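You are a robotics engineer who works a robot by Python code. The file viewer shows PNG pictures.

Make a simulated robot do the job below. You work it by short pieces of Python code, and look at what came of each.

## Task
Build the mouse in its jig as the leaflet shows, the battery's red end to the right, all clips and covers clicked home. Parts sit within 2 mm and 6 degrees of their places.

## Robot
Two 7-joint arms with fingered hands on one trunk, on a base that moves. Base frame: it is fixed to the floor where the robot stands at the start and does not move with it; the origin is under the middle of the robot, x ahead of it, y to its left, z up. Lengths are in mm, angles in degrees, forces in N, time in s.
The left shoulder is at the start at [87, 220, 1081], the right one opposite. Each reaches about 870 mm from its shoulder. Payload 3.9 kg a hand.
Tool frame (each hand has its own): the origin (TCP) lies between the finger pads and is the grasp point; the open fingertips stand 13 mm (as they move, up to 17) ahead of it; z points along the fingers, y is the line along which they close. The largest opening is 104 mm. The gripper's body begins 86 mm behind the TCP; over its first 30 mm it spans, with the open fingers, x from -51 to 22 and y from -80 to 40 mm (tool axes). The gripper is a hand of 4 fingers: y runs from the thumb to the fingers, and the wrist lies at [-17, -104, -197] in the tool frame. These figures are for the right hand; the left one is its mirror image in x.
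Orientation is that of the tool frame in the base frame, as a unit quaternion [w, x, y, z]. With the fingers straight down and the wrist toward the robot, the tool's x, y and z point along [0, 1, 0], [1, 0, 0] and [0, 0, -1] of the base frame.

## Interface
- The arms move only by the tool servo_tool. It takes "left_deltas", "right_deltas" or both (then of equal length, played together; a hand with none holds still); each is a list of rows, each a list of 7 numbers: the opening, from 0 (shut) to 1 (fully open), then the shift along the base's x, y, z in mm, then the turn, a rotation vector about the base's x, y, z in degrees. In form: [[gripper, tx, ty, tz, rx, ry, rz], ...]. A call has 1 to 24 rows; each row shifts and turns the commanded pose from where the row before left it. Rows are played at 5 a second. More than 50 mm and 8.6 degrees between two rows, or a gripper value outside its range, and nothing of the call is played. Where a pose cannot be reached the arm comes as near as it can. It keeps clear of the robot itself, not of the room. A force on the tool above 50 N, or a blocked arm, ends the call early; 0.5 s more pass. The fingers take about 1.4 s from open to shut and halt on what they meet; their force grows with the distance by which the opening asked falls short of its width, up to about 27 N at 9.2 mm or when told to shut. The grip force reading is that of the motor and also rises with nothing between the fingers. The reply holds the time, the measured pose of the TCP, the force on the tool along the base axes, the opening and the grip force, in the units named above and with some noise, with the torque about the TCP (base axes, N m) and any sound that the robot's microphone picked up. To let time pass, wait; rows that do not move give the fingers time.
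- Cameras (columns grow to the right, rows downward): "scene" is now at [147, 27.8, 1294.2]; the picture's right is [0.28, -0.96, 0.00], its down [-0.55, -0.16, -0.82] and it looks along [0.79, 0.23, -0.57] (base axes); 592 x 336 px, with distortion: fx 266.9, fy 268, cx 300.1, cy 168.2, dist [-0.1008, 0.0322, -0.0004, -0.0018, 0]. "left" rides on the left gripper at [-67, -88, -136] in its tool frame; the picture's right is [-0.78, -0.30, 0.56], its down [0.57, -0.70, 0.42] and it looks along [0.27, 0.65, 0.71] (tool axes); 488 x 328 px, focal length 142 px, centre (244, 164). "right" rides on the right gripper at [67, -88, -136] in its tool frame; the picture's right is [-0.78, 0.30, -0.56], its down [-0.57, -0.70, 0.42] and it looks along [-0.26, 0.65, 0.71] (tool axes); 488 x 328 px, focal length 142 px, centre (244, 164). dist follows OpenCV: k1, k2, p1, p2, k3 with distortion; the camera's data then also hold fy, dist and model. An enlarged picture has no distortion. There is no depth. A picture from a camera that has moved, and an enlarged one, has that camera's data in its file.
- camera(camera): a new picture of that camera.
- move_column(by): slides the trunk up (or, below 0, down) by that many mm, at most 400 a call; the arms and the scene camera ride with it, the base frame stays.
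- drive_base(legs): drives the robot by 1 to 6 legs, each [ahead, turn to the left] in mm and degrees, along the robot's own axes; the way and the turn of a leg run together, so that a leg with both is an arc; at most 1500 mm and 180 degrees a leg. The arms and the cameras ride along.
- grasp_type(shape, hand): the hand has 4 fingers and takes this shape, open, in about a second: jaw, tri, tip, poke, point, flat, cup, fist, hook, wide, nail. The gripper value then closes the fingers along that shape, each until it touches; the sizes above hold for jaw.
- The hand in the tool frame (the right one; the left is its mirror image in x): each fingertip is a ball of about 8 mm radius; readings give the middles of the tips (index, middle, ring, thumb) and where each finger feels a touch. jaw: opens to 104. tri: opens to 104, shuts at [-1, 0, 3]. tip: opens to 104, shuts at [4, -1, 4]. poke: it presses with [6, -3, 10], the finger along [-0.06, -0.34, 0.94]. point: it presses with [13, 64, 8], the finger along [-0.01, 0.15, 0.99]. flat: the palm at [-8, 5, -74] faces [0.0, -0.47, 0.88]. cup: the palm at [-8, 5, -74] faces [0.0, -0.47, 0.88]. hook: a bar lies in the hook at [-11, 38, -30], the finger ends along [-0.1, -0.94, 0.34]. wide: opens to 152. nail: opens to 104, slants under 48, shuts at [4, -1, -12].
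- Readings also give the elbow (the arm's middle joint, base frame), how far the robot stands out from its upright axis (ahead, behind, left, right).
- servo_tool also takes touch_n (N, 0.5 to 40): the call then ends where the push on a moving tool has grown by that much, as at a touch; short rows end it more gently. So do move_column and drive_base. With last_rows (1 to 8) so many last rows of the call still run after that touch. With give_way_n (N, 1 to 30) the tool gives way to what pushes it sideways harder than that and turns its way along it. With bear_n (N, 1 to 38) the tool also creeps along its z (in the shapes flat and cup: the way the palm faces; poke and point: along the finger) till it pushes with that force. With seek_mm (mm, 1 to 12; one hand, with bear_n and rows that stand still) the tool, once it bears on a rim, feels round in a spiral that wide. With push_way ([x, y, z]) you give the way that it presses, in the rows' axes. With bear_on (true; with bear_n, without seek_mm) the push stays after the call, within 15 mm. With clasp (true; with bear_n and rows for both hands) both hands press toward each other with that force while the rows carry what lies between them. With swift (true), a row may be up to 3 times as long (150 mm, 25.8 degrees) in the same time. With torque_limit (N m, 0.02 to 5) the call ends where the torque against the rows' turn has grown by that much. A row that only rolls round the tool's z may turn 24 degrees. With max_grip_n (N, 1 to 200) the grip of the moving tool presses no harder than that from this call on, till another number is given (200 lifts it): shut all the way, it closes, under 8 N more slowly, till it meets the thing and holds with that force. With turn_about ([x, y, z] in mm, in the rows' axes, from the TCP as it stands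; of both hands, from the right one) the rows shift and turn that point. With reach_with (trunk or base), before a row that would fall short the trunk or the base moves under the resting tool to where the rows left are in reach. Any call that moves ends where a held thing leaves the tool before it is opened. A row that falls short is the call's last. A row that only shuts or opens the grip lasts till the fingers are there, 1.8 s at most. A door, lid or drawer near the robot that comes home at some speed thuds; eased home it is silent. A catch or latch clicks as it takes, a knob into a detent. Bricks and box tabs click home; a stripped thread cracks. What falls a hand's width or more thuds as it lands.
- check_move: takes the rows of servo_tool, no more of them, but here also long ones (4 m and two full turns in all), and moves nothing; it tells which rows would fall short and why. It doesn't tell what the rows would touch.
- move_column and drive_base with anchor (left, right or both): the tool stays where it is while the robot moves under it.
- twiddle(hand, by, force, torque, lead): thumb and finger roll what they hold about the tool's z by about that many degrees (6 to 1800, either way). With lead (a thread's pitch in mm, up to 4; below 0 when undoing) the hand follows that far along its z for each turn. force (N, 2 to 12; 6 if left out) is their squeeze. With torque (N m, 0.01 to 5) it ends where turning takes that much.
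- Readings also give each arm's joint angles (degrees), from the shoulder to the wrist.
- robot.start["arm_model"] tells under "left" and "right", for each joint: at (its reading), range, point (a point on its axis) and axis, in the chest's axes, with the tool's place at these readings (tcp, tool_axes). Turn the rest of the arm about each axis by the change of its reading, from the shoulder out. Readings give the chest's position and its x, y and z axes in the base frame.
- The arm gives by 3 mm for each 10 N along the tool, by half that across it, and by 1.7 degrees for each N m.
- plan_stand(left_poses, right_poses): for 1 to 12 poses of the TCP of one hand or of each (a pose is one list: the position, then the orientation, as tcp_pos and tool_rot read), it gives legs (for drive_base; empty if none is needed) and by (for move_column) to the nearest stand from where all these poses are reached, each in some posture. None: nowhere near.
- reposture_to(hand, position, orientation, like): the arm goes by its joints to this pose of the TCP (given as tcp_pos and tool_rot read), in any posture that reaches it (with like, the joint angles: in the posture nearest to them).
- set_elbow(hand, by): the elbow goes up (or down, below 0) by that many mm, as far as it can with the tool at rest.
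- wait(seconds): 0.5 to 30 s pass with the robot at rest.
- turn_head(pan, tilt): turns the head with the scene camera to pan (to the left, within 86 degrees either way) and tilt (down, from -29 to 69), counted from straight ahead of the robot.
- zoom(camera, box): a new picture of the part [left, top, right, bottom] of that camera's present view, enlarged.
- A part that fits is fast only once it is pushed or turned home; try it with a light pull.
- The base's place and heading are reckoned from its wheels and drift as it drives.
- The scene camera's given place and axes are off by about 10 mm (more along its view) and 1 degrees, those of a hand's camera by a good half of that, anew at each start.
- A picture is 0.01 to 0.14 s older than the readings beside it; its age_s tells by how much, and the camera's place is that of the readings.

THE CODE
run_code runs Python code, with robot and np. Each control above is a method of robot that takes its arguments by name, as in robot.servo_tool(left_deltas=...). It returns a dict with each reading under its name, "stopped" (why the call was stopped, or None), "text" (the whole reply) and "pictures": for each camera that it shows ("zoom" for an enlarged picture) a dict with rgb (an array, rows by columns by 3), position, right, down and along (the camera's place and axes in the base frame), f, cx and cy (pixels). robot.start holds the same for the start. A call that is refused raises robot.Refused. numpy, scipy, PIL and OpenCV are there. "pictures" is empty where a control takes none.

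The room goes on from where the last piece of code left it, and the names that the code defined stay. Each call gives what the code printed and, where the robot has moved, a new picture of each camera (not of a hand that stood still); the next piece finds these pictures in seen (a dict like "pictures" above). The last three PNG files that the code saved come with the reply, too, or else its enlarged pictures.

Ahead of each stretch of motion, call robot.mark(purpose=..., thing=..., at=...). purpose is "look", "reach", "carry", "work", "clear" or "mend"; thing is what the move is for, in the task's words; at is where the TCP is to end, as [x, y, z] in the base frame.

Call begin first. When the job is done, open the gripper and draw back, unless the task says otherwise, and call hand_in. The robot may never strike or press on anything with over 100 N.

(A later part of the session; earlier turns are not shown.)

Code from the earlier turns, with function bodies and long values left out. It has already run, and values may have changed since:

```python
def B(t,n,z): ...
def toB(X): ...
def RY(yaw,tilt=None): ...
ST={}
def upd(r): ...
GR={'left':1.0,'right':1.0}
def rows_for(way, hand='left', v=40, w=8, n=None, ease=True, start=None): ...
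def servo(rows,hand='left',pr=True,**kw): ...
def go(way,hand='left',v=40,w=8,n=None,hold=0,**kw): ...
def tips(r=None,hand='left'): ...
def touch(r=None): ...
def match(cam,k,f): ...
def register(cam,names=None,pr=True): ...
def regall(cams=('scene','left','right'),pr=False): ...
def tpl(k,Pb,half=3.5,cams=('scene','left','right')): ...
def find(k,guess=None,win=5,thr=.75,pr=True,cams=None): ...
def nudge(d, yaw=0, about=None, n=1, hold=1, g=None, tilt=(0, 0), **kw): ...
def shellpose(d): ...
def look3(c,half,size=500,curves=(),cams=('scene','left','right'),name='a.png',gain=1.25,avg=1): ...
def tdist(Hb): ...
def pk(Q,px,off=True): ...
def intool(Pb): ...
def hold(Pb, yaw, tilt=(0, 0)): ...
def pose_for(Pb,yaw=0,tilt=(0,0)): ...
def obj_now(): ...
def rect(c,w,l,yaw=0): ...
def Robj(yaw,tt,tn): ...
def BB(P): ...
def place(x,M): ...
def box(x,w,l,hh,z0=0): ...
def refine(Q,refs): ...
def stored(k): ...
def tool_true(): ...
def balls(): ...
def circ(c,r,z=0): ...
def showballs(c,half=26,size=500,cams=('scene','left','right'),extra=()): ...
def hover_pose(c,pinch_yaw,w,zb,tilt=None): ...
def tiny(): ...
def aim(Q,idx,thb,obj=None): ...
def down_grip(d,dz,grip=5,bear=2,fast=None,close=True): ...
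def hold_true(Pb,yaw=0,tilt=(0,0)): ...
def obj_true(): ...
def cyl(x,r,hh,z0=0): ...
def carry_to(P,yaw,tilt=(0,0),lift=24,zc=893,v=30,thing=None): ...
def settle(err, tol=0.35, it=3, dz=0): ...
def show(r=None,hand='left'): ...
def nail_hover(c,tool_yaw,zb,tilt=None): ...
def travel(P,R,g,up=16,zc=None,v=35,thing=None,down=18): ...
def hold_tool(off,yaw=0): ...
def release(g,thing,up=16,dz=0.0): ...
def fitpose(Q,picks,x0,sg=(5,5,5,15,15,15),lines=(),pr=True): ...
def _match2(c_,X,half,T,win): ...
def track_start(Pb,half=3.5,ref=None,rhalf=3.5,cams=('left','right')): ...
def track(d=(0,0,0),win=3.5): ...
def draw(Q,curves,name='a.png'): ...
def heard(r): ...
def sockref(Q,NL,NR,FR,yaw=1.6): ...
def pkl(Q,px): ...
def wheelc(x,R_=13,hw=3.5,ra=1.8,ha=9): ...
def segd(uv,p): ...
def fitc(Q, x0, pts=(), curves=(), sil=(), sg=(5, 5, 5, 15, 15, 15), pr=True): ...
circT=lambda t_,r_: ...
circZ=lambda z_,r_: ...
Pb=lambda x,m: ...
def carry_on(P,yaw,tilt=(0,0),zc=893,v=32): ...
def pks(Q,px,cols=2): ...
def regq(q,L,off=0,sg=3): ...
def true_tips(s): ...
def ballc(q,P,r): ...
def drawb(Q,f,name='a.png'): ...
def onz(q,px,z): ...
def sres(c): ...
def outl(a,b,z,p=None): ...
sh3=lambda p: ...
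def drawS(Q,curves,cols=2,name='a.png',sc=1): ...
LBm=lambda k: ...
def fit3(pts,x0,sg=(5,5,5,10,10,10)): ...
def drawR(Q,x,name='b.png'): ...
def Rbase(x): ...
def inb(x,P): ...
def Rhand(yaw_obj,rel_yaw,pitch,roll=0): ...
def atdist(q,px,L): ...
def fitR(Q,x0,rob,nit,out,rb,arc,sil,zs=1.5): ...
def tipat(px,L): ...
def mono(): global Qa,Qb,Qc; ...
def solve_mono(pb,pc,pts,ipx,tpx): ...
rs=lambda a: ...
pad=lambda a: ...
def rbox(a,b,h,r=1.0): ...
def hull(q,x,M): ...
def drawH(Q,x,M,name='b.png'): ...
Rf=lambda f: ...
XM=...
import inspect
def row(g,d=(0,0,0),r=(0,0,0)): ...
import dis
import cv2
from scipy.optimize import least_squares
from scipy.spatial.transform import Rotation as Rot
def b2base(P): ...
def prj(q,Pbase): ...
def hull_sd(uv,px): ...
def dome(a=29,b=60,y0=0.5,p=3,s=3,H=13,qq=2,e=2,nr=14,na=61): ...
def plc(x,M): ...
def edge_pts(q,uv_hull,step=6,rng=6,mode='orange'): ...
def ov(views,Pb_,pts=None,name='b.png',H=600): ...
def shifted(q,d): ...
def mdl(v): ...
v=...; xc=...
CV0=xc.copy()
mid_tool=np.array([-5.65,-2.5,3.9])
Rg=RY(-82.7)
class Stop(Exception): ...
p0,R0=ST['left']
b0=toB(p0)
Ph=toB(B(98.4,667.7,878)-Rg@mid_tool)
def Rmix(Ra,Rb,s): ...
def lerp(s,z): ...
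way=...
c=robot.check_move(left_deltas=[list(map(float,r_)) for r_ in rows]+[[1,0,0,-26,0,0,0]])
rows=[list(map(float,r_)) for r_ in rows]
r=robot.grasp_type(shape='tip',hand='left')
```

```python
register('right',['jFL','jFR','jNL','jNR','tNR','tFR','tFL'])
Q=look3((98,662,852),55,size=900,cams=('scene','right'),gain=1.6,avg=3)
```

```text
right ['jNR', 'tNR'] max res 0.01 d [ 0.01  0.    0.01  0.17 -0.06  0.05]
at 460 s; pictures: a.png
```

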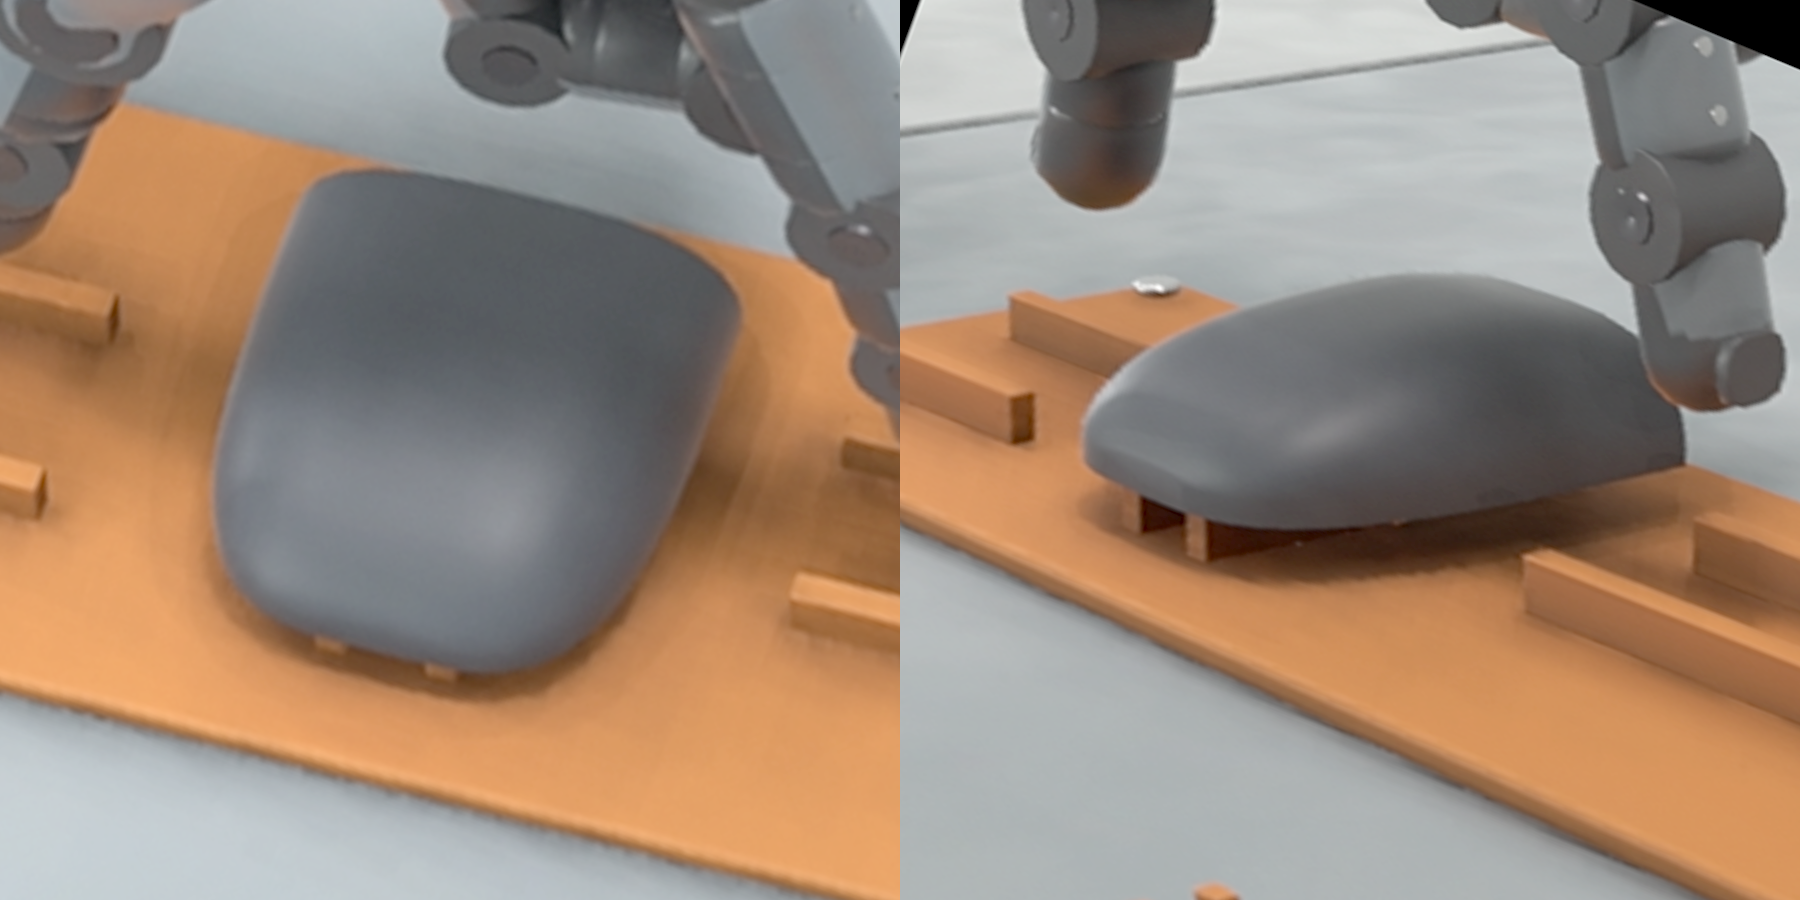

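```python
def ray(Q,px):
    S=Q[0]['rgb'].shape[1]; i=int(px[0]//S); q=Q[i]; u=px[0]-i*S
    d=q['along']+q['right']*(u-q['cx'])/q['f']+q['down']*(px[1]-q['cy'])/q['f']
    return q['position'],d/np.linalg.norm(d)
def tri2(Q,*pxs):
    A=np.zeros((3,3));b=np.zeros(3); rs=[ray(Q,p) for p in pxs]
    for o,d in rs: Pm=np.eye(3)-np.outer(d,d); A+=Pm; b+=Pm@o
    X=np.linalg.solve(A,b); e=max(np.linalg.norm(np.cross(X-o,d)) for o,d in rs)
    return np.round(toB(X),2),round(e,2)
def atz(Q,px,z):
    o,d=ray(Q,px); return np.round(toB(o+d*(z-o[2])/d[2]),2)
print('Rnear top near',tri2(Q,(790,596),(1524,561)),'far',tri2(Q,(799,572),(1543,549)),'bot',tri2(Q,(789,625),(1526,612)))
print('Rfar top near',tri2(Q,(843,439),(1694,524)))
print('Lnear top near',tri2(Q,(38,490),(1012,398)),'far',tri2(Q,(46,464),(1031,392)))
print('Lfar',atz(Q,(110,315),851.3),atz(Q,(117,292),851.3))
print('cover rail foot',tri2(Q,(455,682),(1203,561)),tri2(Q,(343,655),(1140,533)))
rp=np.array([(1084,440),(1085,458),(1100,475),(1130,493),(1180,511),(1230,525),(1290,529),(1350,526),(1420,518),(1500,505),(1580,488),(1660,471),(1685,464),(1686,440),(1682,412),(1630,336),(1580,308),(1520,285),(1470,276),(1410,274),(1350,281),(1290,296),(1220,319),(1160,343),(1120,369),(1095,398),(1086,418)],float)-[900,0]
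sp_extra=np.array([(400,172),(470,183),(550,199),(620,218)],float)
v=np.array([0.5,3,14,2.5,2.]); xc=CV0.copy()
for it in range(3):
    Pw=plc(xc,mdl(v)); E0=np.vstack([edge_pts(Q[0],prj(Q[0],Pw),step=14,rng=16),sp_extra])
    def res(p):
        vv,xx=p[:5],p[5:11]; Pw=plc(xx,mdl(vv)); out=[]
        for q,e_,w_,o_ in ((Q[0],E0,1,(0,0)),(Q[1],rp,2,p[11:13])):
            out.append(w_*hull_sd(prj(q,Pw),e_+o_)*np.linalg.norm(Pw.mean(0)-q['position'])/q['f'])
        out.append([xx[4]/2,xx[5]/2,(vv[0]-.4)/.5,(vv[1]-3)/5,(vv[3]-2)/5,(vv[4]-2)/5,p[11]/3,p[12]/3])
        return np.concatenate(out)
    s=least_squares(res,np.r_[v,xc,0,0],loss='soft_l1',f_scale=0.3)
    v,xc=s.x[:5],s.x[5:11]; print(np.round(v,2),np.round(xc,2),s.x[11:].round(1),np.sqrt(np.mean(s.fun**2)).round(2))
ov([Q[0],Q[1]],plc(xc,mdl(v)),[E0,rp],name='a.png',H=900)
```

```text
Rnear top near (array([143.18, 653.52, 850.94]), np.float64(0.08)) far (array([143.39, 656.3 , 852.  ]), np.float64(0.27)) bot (array([143.37, 653.63, 844.84]), np.float64(0.02))
Rfar top near (array([143.48, 678.3 , 850.83]), np.float64(0.07))
Lnear top near (array([ 51.55, 642.31, 851.42]), np.float64(0.04)) far (array([ 51.24, 645.71, 851.75]), np.float64(0.28))
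Lfar [ 51.38 670.31 851.3 ] [ 51.07 673.99 851.3 ]
cover rail foot (array([107.09, 633.89, 845.28]), np.float64(0.11)) (array([ 93.03, 634.12, 845.07]), np.float64(0.3))
[ 0.45  2.75 12.76  5.16  1.57] [ 98.38 690.78 852.28  -0.32   0.38   0.72] [-1.8  0.7] 0.3
[ 0.47  2.24 13.28  4.68  1.81] [ 98.4  690.79 852.34  -0.39   0.44   0.78] [-1.8  0.7] 0.31
[ 0.47  2.26 13.27  4.67  1.81] [ 98.4  690.79 852.32  -0.36   0.42   0.77] [-1.8  0.7] 0.31
at 460 s; pictures: a.png
```

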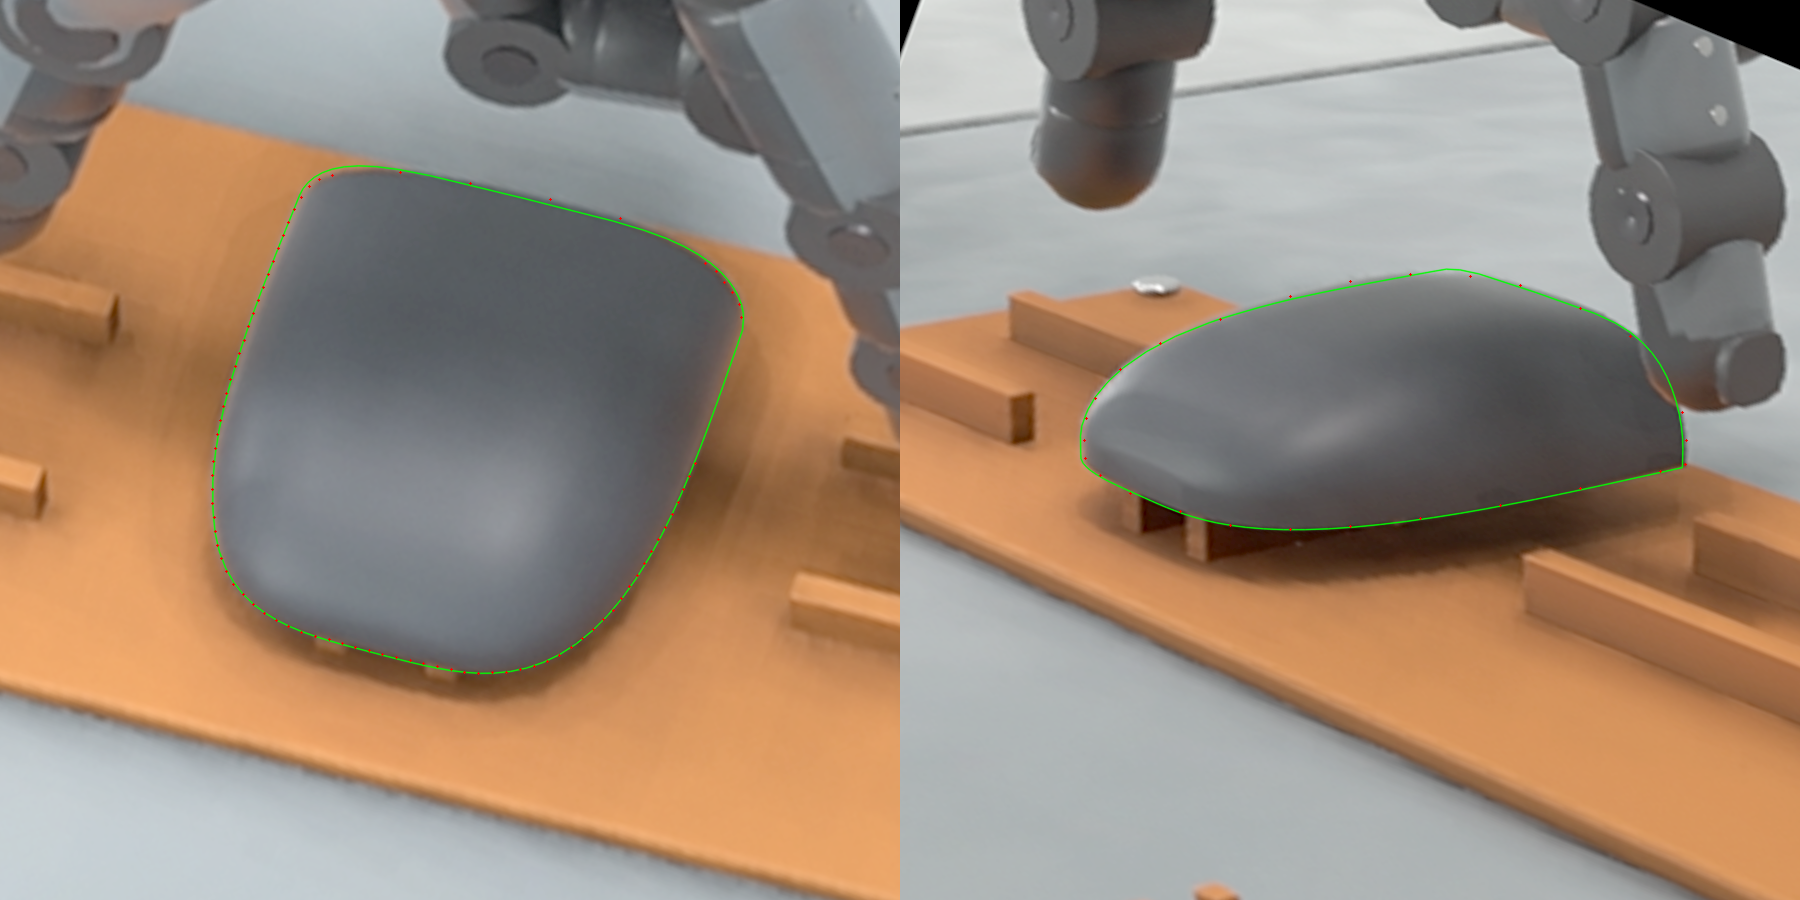

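```python
CV0=xc.copy(); CVv=v.copy()
tp=tips()
Qa=look3(tp[0],16,size=400,gain=1.5,name='a.png'); Qb=look3(tp[3],16,size=400,gain=1.5,name='b.png')
```

```text
tool idx [-11.5  59.2   3.4] thb [ -0.5 -59.5   1.1] | idx [160.3 668.9 874.8] thb [ 41.1 665.1 877.8] mid [100.71 667.   876.31] pinch yaw -88.2
at 460 s; pictures: a.png, b.png
```

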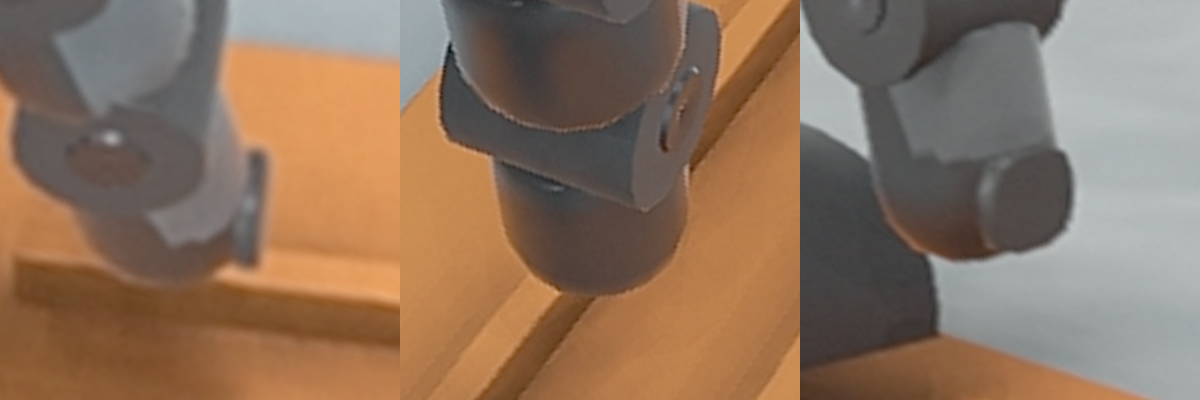

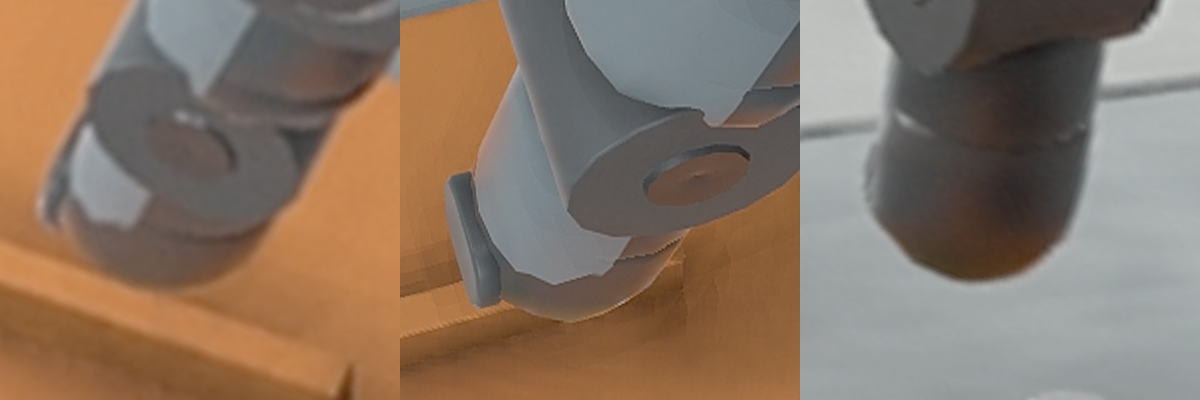

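```python
I_,e1=tri2(Qa,(163,197),(594,202),(966,172)); T_,e2=tri2(Qb,(163,186),(572,216),(976,180))
print(I_,e1,I_-tp[0]); print(T_,e2,T_-tp[3])
print(tri2(Qa,(163,197),(966,172)),tri2(Qb,(163,186),(976,180)))
```

```text
[157.56 667.7  876.8 ] 0.39 [-2.71941688 -1.19769331  2.01970067]
[ 38.45 664.2  879.03] 0.4 [-2.69812255 -0.90875612  1.19050662]
(array([157.59, 667.47, 876.74]), np.float64(0.14)) (array([ 38.25, 664.57, 878.96]), np.float64(0.12))
at 460 s; pictures: none, as the robot has not moved
```

```python
gs=[0.88,0.75,0.66,0.61,0.61]; ws=[0.2,0.25,0.25,0.2,0.1]
rows=[row(g_,(2.55*w_,-1.5*w_,-13.5*w_),(0,-0.7*w_,0)) for g_,w_ in zip(gs,ws)]+[row(0.61)]
r=servo(rows); GR['left']=0.61
tp=tips(); off_=np.array([-2.7,-1.05,1.6])
Qa=look3(tp[0]+off_,16,size=400,gain=1.5,name='a.png'); Qb=look3(tp[3]+off_,16,size=400,gain=1.5,name='b.png')
Q=look3((98,662,858),55,size=600,gain=1.5,name='c.png')
```

```text
t461.6 tcp [101.8 670.  865.3] yaw -82.8 tilt [0.6 0.2] F [-0.3 -0.2 -0.2] w 62.5 g 0.0 cz 1270.0  
tool idx [-10.   35.9   4. ] thb [ -1.2 -39.6   3.7] | idx [138.8 664.6 861.7] thb [ 62.7 663.8 861.1] mid [100.75 664.22 861.42] pinch yaw -89.4
at 462 s; pictures: scene, left, a.png, b.png, c.png
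```

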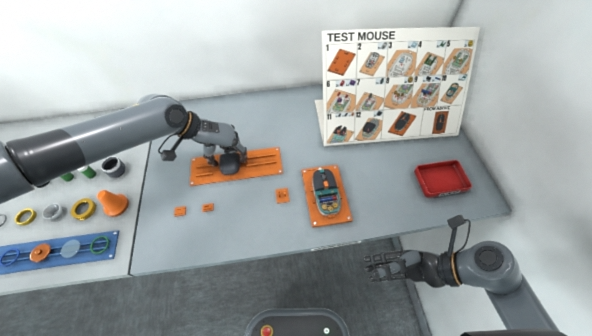

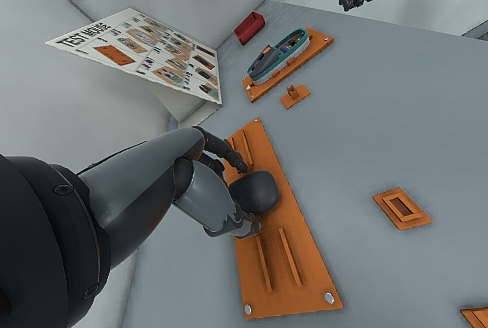

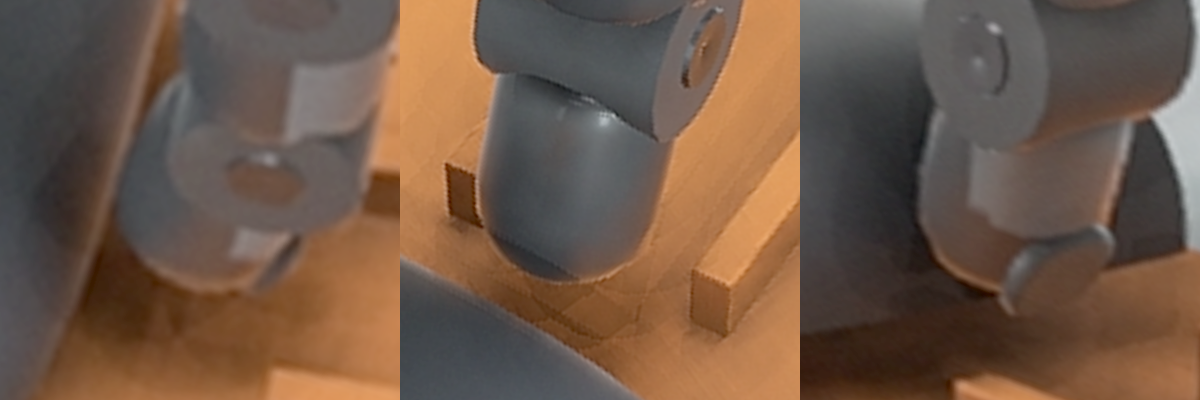

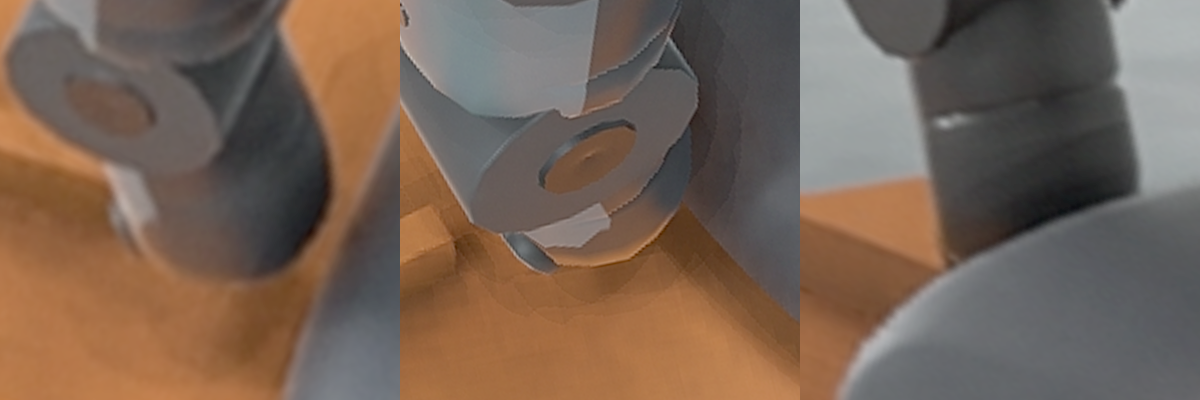

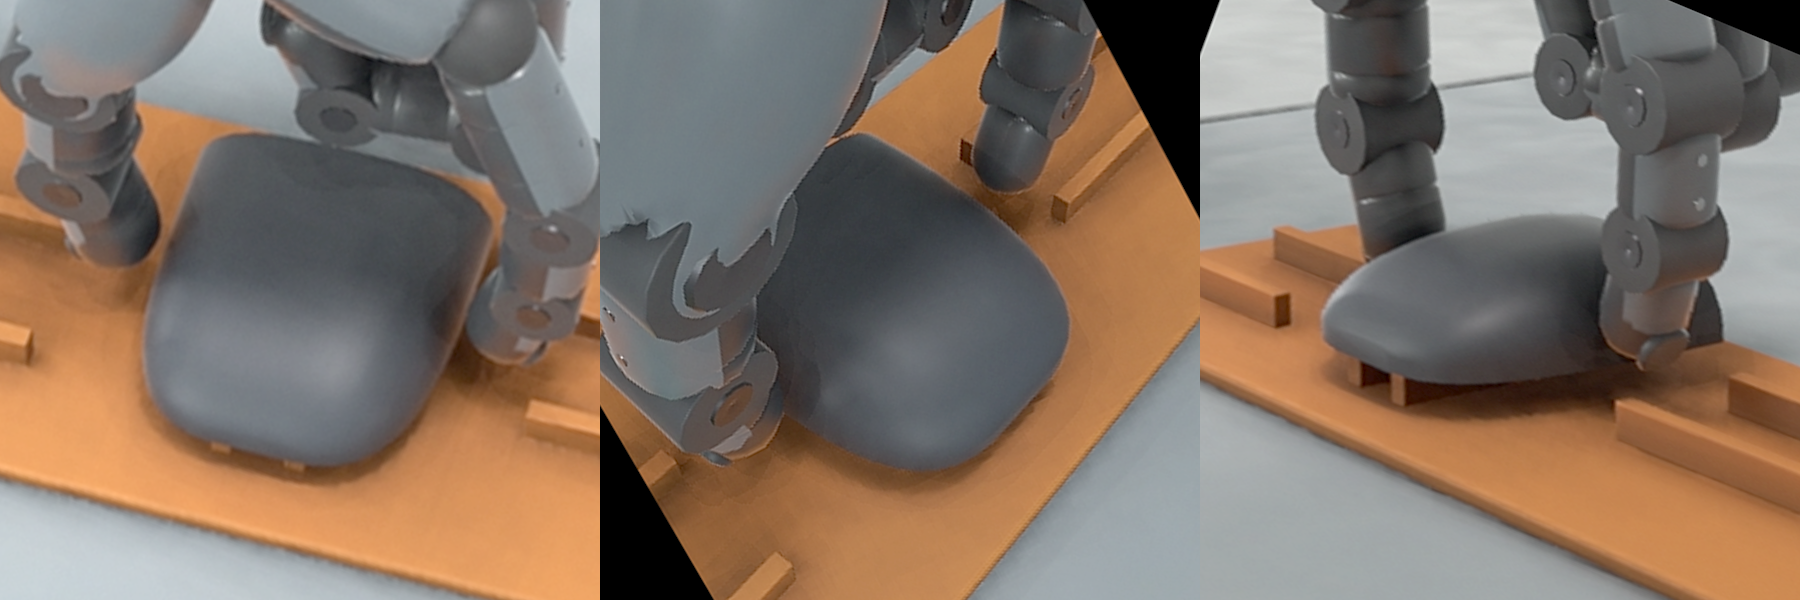

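```python
I_,e1=tri2(Qa,(207,202),(1008,207)); T_,e2=tri2(Qb,(230,182),(1038,190))
print(I_,e1,I_-tp[0]); print(T_,e2,T_-tp[3]); print((I_+T_)/2)
register('left',['tFL','tFR','tNL','tNR'])
```

```text
[136.57 663.9  862.75] 0.04 [-2.18222098 -0.69686821  1.05017893]
[ 61.9  665.   863.55] 0.2 [-0.84626085  1.15241865  2.40928064]
[ 99.235 664.45  863.15 ]
Traceback (most recent call last):
  File "code367", line 3, in <module>
    register('left',['tFL','tFR','tNL','tNR'])
    ~~~~~~~~^^^^^^^^^^^^^^^^^^^^^^^^^^^^^^^^^^
  File "code40", line 29, in register
    for o_ in addobs(cam,'x',names or ['jFL','jFR','jNL','jNR','tNR'],None): obs.append((o_['p'],o_['uv'],Pn[o_['k']],o_['k']))
              ~~~~~~^^^^^^^^^^^^^^^^^^^^^^^^^^^^^^^^^^^^^^^^^^^^^^^^^^^^^^^
  File "code39", line 22, in addobs
    z=shot(cam,X,15,f);uv,im=blob2(z,c,9 if c[3]=='bolt' else 14,224,c[3]);cv2.putText(im,cam[0]+' '+k,(3,14),0,.5,(255,255,255),1);ims.append(im)
                             ~~~~~^^^^^^^^^^^^^^^^^^^^^^^^^^^^^^^^^^^^^^^^
  File "code39", line 16, in blob2
    o_,d=ray(q,u,v);return proj(cc(z),o_+d*200),im
         ~~~^^^^^^^
TypeError: ray() takes 2 positional arguments but 3 were given
at 462 s; pictures: 5521_zoom.png
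```

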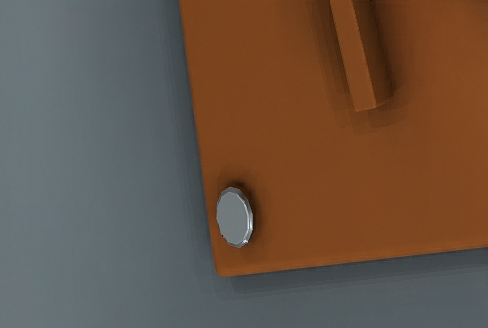

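```python
import types
rayQ=ray
def tri2(Q,*pxs):
    A=np.zeros((3,3));b=np.zeros(3); rs=[rayQ(Q,p) for p in pxs]
    for o,d in rs: Pm=np.eye(3)-np.outer(d,d); A+=Pm; b+=Pm@o
    X=np.linalg.solve(A,b); e=max(np.linalg.norm(np.cross(X-o,d)) for o,d in rs)
    return np.round(toB(X),2),round(e,2)
def atz(Q,px,z):
    o,d=rayQ(Q,px); return np.round(toB(o+d*(z-o[2])/d[2]),2)
def ray(q,u,v):
    xn=(u-q['cx'])/q['f']; yn=(v-q['cy'])/q.get('fy',q['f'])
    if q.get('dist') is not None and np.any(q['dist']):
        K=np.array([[q['f'],0,q['cx']],[0,q.get('fy',q['f']),q['cy']],[0,0,1.]])
        xn,yn=cv2.undistortPoints(np.array([[[u,v]]],float),K,np.array(q['dist'],float))[0,0]
    d=np.asarray(q['along'])+np.asarray(q['right'])*xn+np.asarray(q['down'])*yn
    return np.asarray(q['position'],float),d/np.linalg.norm(d)
mine=set('row et en ez prj hull_sd dome plc edge_pts ov shifted mdl tri2 atz lerp Rmix O0 MB M V E v s o z z2 c top ln nail g res rows way offs views p0 R0 b0 rp Ph Rg ray b2base xs xc x0 Pw E0 tp gs ws off_ I_ T_ e1 e2 ims Qs k it cap mid_tool rpx sp_extra f dis'.split())
def gl(co):
    s_=set(i.argval for i in dis.get_instructions(co) if i.opname=='LOAD_GLOBAL')
    for k_ in co.co_consts:
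        if isinstance(k_,types.CodeType): s_|=gl(k_)
    return s_
for nm,fn in list(globals().items()):
    if isinstance(fn,types.FunctionType) and fn.__code__.co_filename.startswith('code'):
        try: num=int(fn.__code__.co_filename[4:])
        except: continue
        if num<344:
            cl=gl(fn.__code__)&mine
            if cl: print(nm,fn.__code__.co_filename,cl)
```

```text
onz code236 {'ray'}
h code7 {'ray'}
tops code24 {'top'}
tri_p code32 {'ray'}
blob2 code39 {'ray'}
match code40 {'ray'}
find code42 {'ray'}
pk code50 {'ray'}
stored code70 {'V'}
track code121 {'ray'}
pkl code165 {'ray'}
Rf code332 {'R0'}
LBm code277 {'MB'}
atdist code311 {'ray'}
tipat code315 {'ray'}
solve_mono code317 {'ray'}
at 462 s; pictures: none, as the robot has not moved
```

```python
register('left',['tFL','tFR','tNL','tNR'])
register('scene',['tFL','tFR','tNL','tNR'])
Qa=look3((136.6,664,862.8),16,size=400,gain=1.5,name='a.png'); Qb=look3((61.5,664.5,863.2),16,size=400,gain=1.5,name='b.png')
```

```text
left ['tFL', 'tNL'] max res 0.03 d [-0.01 -0.01 -0.02  0.65 -1.55 -1.15]
scene ['tFL', 'tFR', 'tNL', 'tNR'] max res 0.09 d [ 0.01 -0.   -0.01 -0.06  0.05  0.11]
at 462 s; pictures: a.png, b.png
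```

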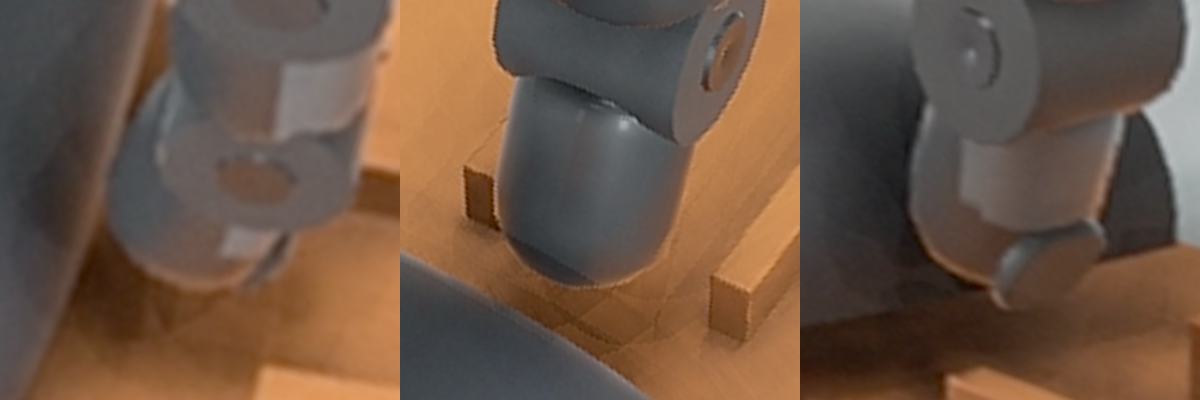

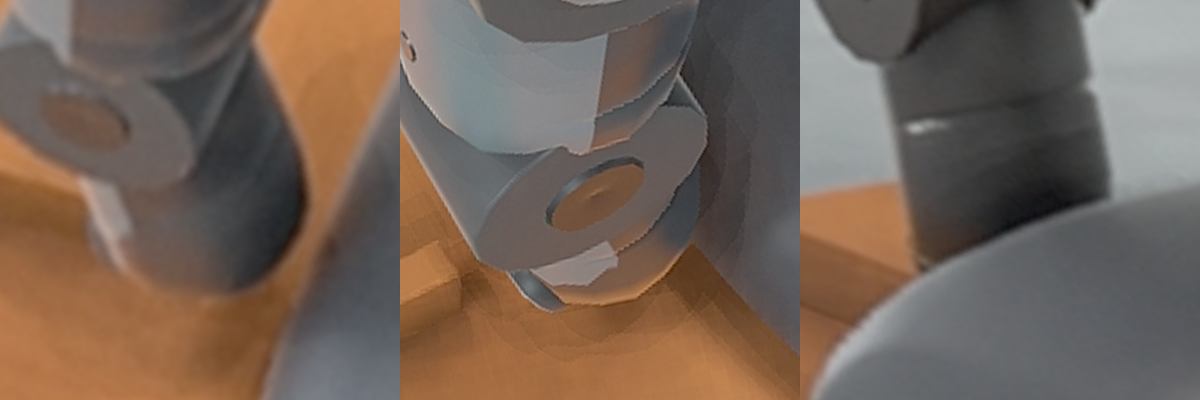

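```python
g=0.61
r=servo([row(g,(-1.0,0,-2.6)),row(g,(-0.3,0,-2.8)),row(g,(0,0,-2.3)),row(g,(0,0,-1.5)),row(g)],touch_n=2)
touch(r); tp=tips()
Q=look3((98,662,856),52,size=600,gain=1.5,name='c.png')
Qa=look3((135,664,853.8),16,size=400,gain=1.5,name='a.png'); Qb=look3((60.7,664.8,854.1),16,size=400,gain=1.5,name='b.png')
```

```text
t462.7 tcp [101.1 671.  856.6] yaw -82.8 tilt [0.6 0.2] F [ 0.1  0.  -0.1] w 65.5 g 0.1 cz 1270.0  
['left_touch: [-, -, -, [-2.7, -45.6, 12.3]]']
tool idx [-10.1  38.5   4.3] thb [  0.8 -41.4   3.4] | idx [140.6 665.8 852.7] thb [ 60.  666.6 852.7] mid [100.29 666.21 852.73] pinch yaw -90.6
at 463 s; pictures: scene, left, c.png, a.png, b.png
```

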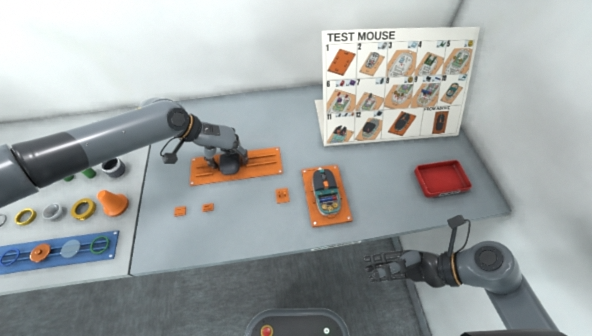

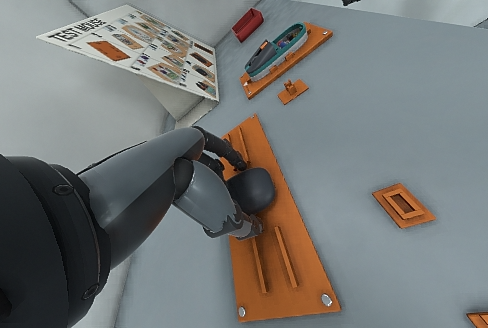

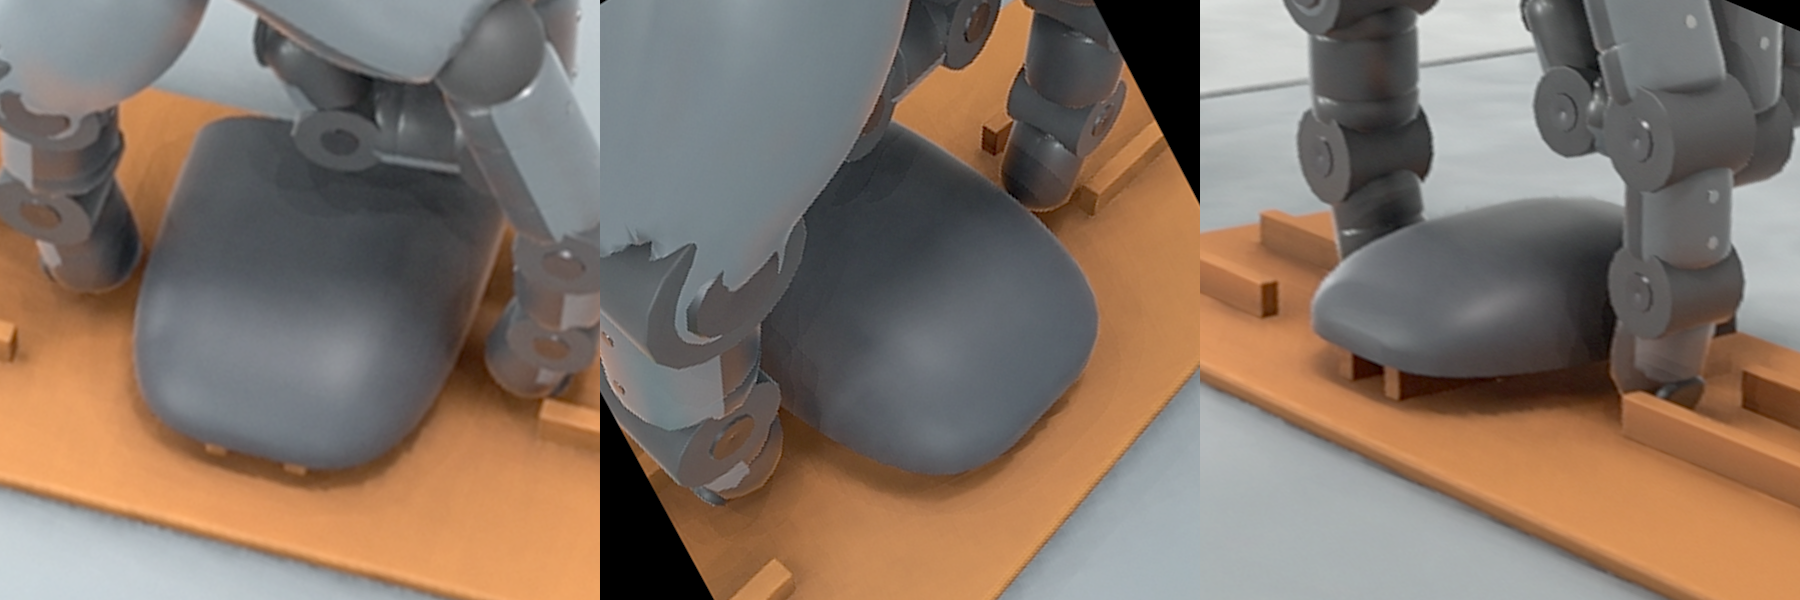

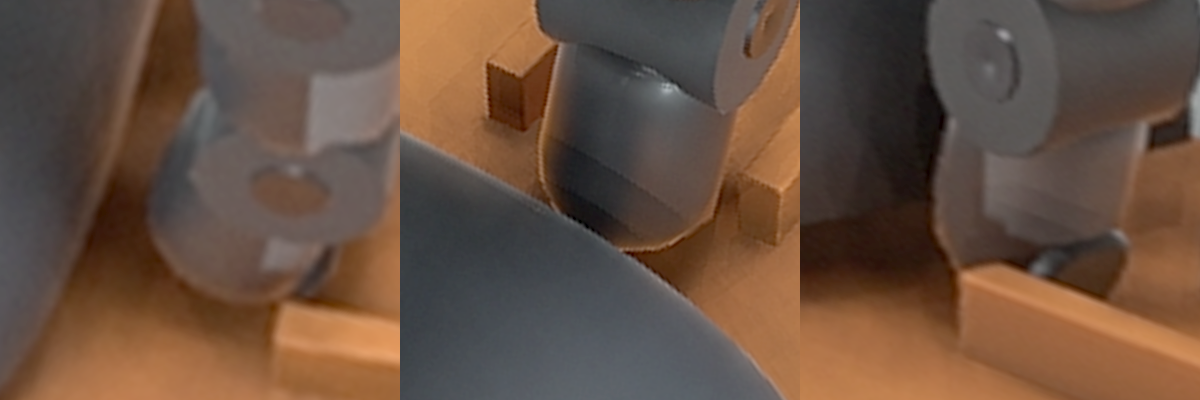

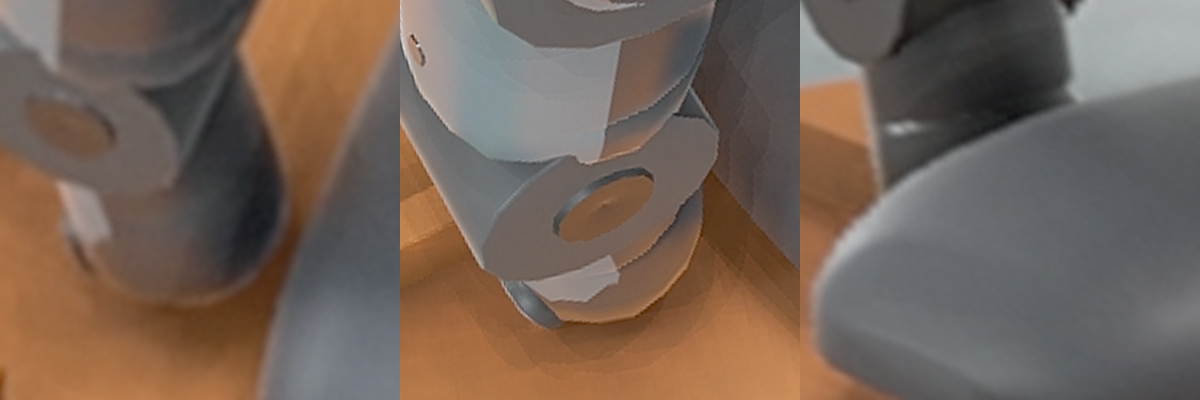

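```python
r=servo([row(0.57,(-0.6,0,0.3)),row(0.53),row(0.0),row(0.0)],max_grip_n=6); GR['left']=0.0
touch(r); tp=tips()
Q=look3((98,662,856),52,size=600,gain=1.5,name='c.png')
```

```text
t464.4 tcp [100.2 668.9 857.4] yaw -82.8 tilt [0.6 0.2] F [0.  0.  0.5] w 50.7 g 6.0 cz 1270.0  
['left_mean force: [-0.03, 0.03, 0.73]', 'left_touch: [[-7.6, 25.4, 4.7], -, -, [0.0, -30.0, 4.8]]']
tool idx [-10.   30.8   4.9] thb [  0.9 -36.6   2.2] | idx [132.  662.9 852.8] thb [ 63.8 665.2 854.8] mid [ 97.9  664.05 853.81] pinch yaw -92.0
at 464 s; pictures: scene, left, c.png
```

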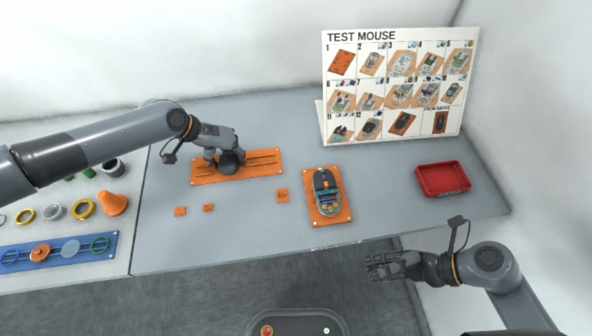

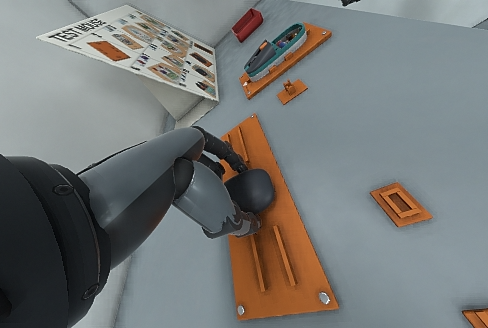

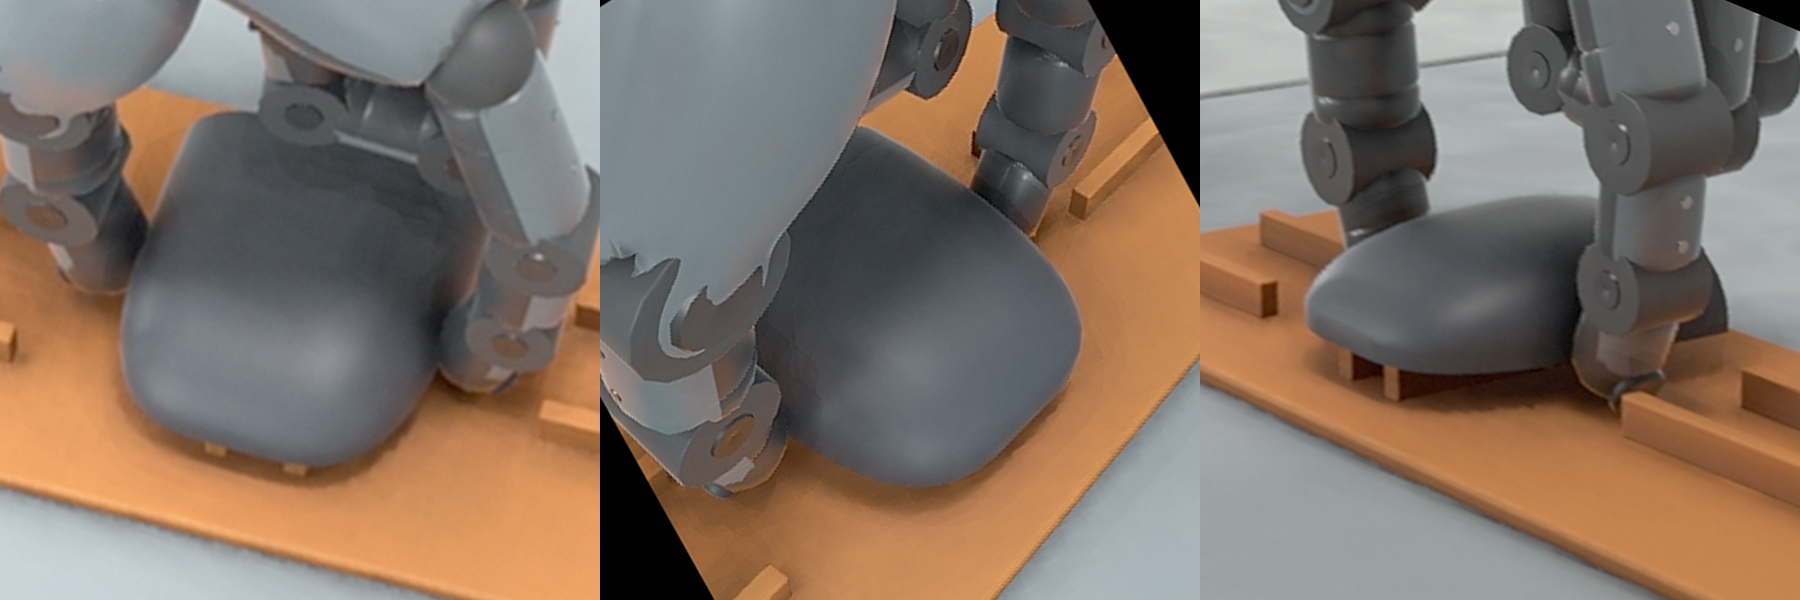

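```python
robot.mark(purpose='carry',thing='palm cover',at=[float(a) for a in B(340,518,873)])
r=servo([row(0,(0,0,2)),row(0,(0,0,3)),row(0,(0,0,3)),row(0),row(0)])
touch(r); tp=tips()
Q=look3((97,662,864),52,size=600,gain=1.5,name='c.png')
```

```text
t465.6 tcp [102.1 669.2 862.8] yaw -82.8 tilt [0.6 0.2] F [-0.5 -0.8  0.4] w 50.7 g 6.2 cz 1270.0  
['left_mean force: [0.11, 0.17, 0.43]', 'left_touch: [[-8.2, 25.2, 5.0], -, -, [-0.2, -30.0, 3.5]]']
tool idx [-10.   30.8   4.9] thb [  0.9 -36.6   2.2] | idx [133.9 663.1 858.2] thb [ 65.7 665.5 860.2] mid [ 99.79 664.3  859.21] pinch yaw -92.0
at 466 s; pictures: scene, left, c.png
```

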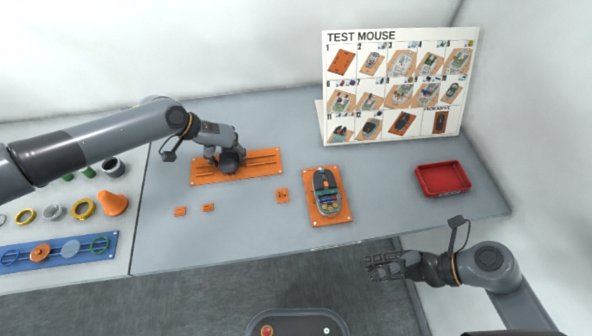

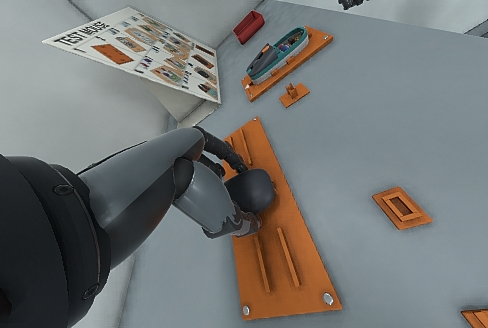

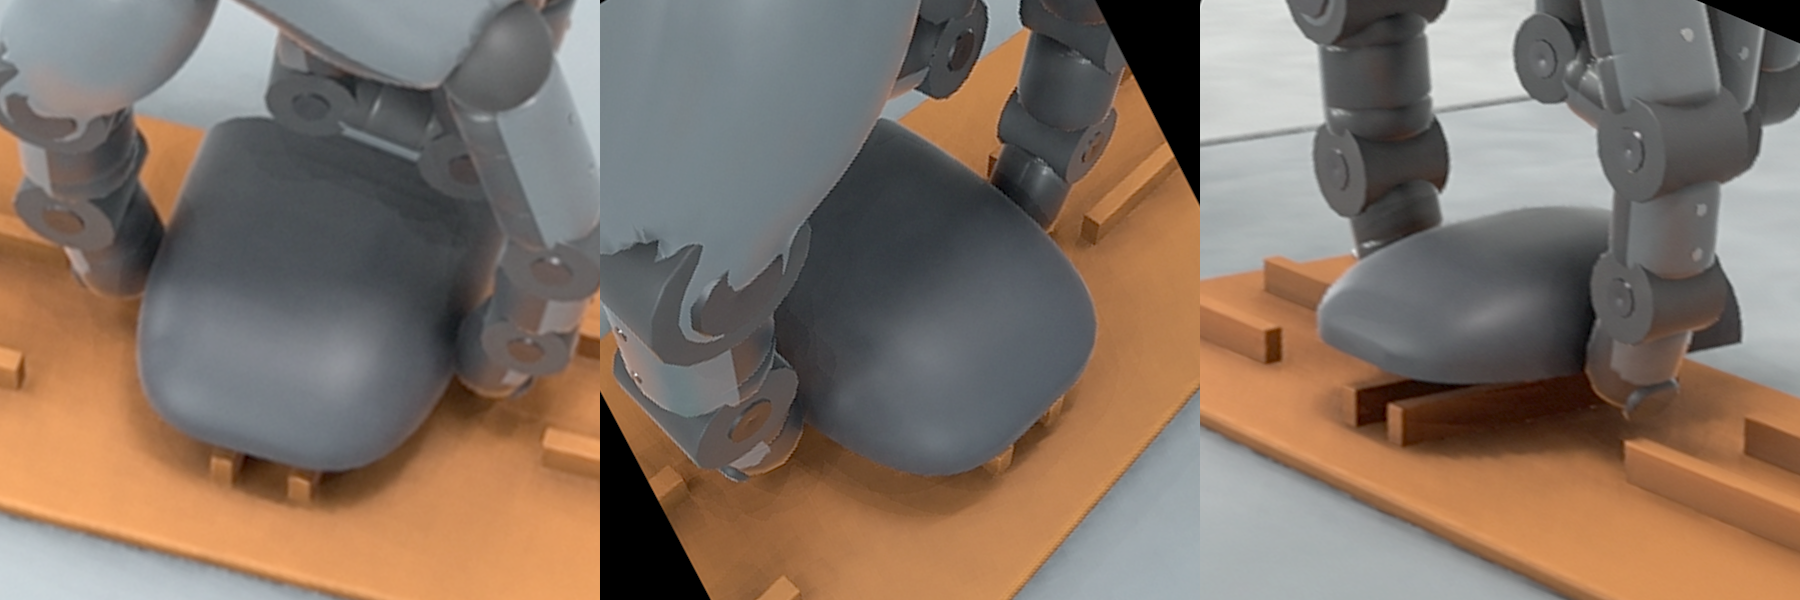

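```python
regall(('scene','right'),pr=True)
Qm=look3((338.2,520,868),48,size=900,cams=('scene','right'),gain=1.5,avg=3,name='a.png')
def circ(c,r_,n=40): 
    a=np.linspace(0,2*np.pi,n); return np.c_[c[0]+r_*np.cos(a),c[1]+r_*np.sin(a),np.full(n,c[2])]
OUT=outl(29,60,0)
MM=[OUT,circ((14,-5,0),2.5),circ((-14,-5,0),2.5),np.array([(5.65,0.9,0),(5.65,0.9,15.6)]),np.array([(-5.65,0.9,0),(-5.65,0.9,15.6)]),np.array([(-29,0.9,0),(29,0.9,0)])]
draw(Qm,[plc(XM,m) for m in MM],name='b.png')
```

```text
scene ['jNL', 'jNR'] max res 0.07 d [-0.01 -0.   -0.01 -0.02  0.07 -0.15]
right ['jNL', 'jNR', 'jFR'] max res 0.04 d [-0.01 -0.02 -0.01 -0.09  0.01 -0.04]
at 466 s; pictures: a.png, b.png
```

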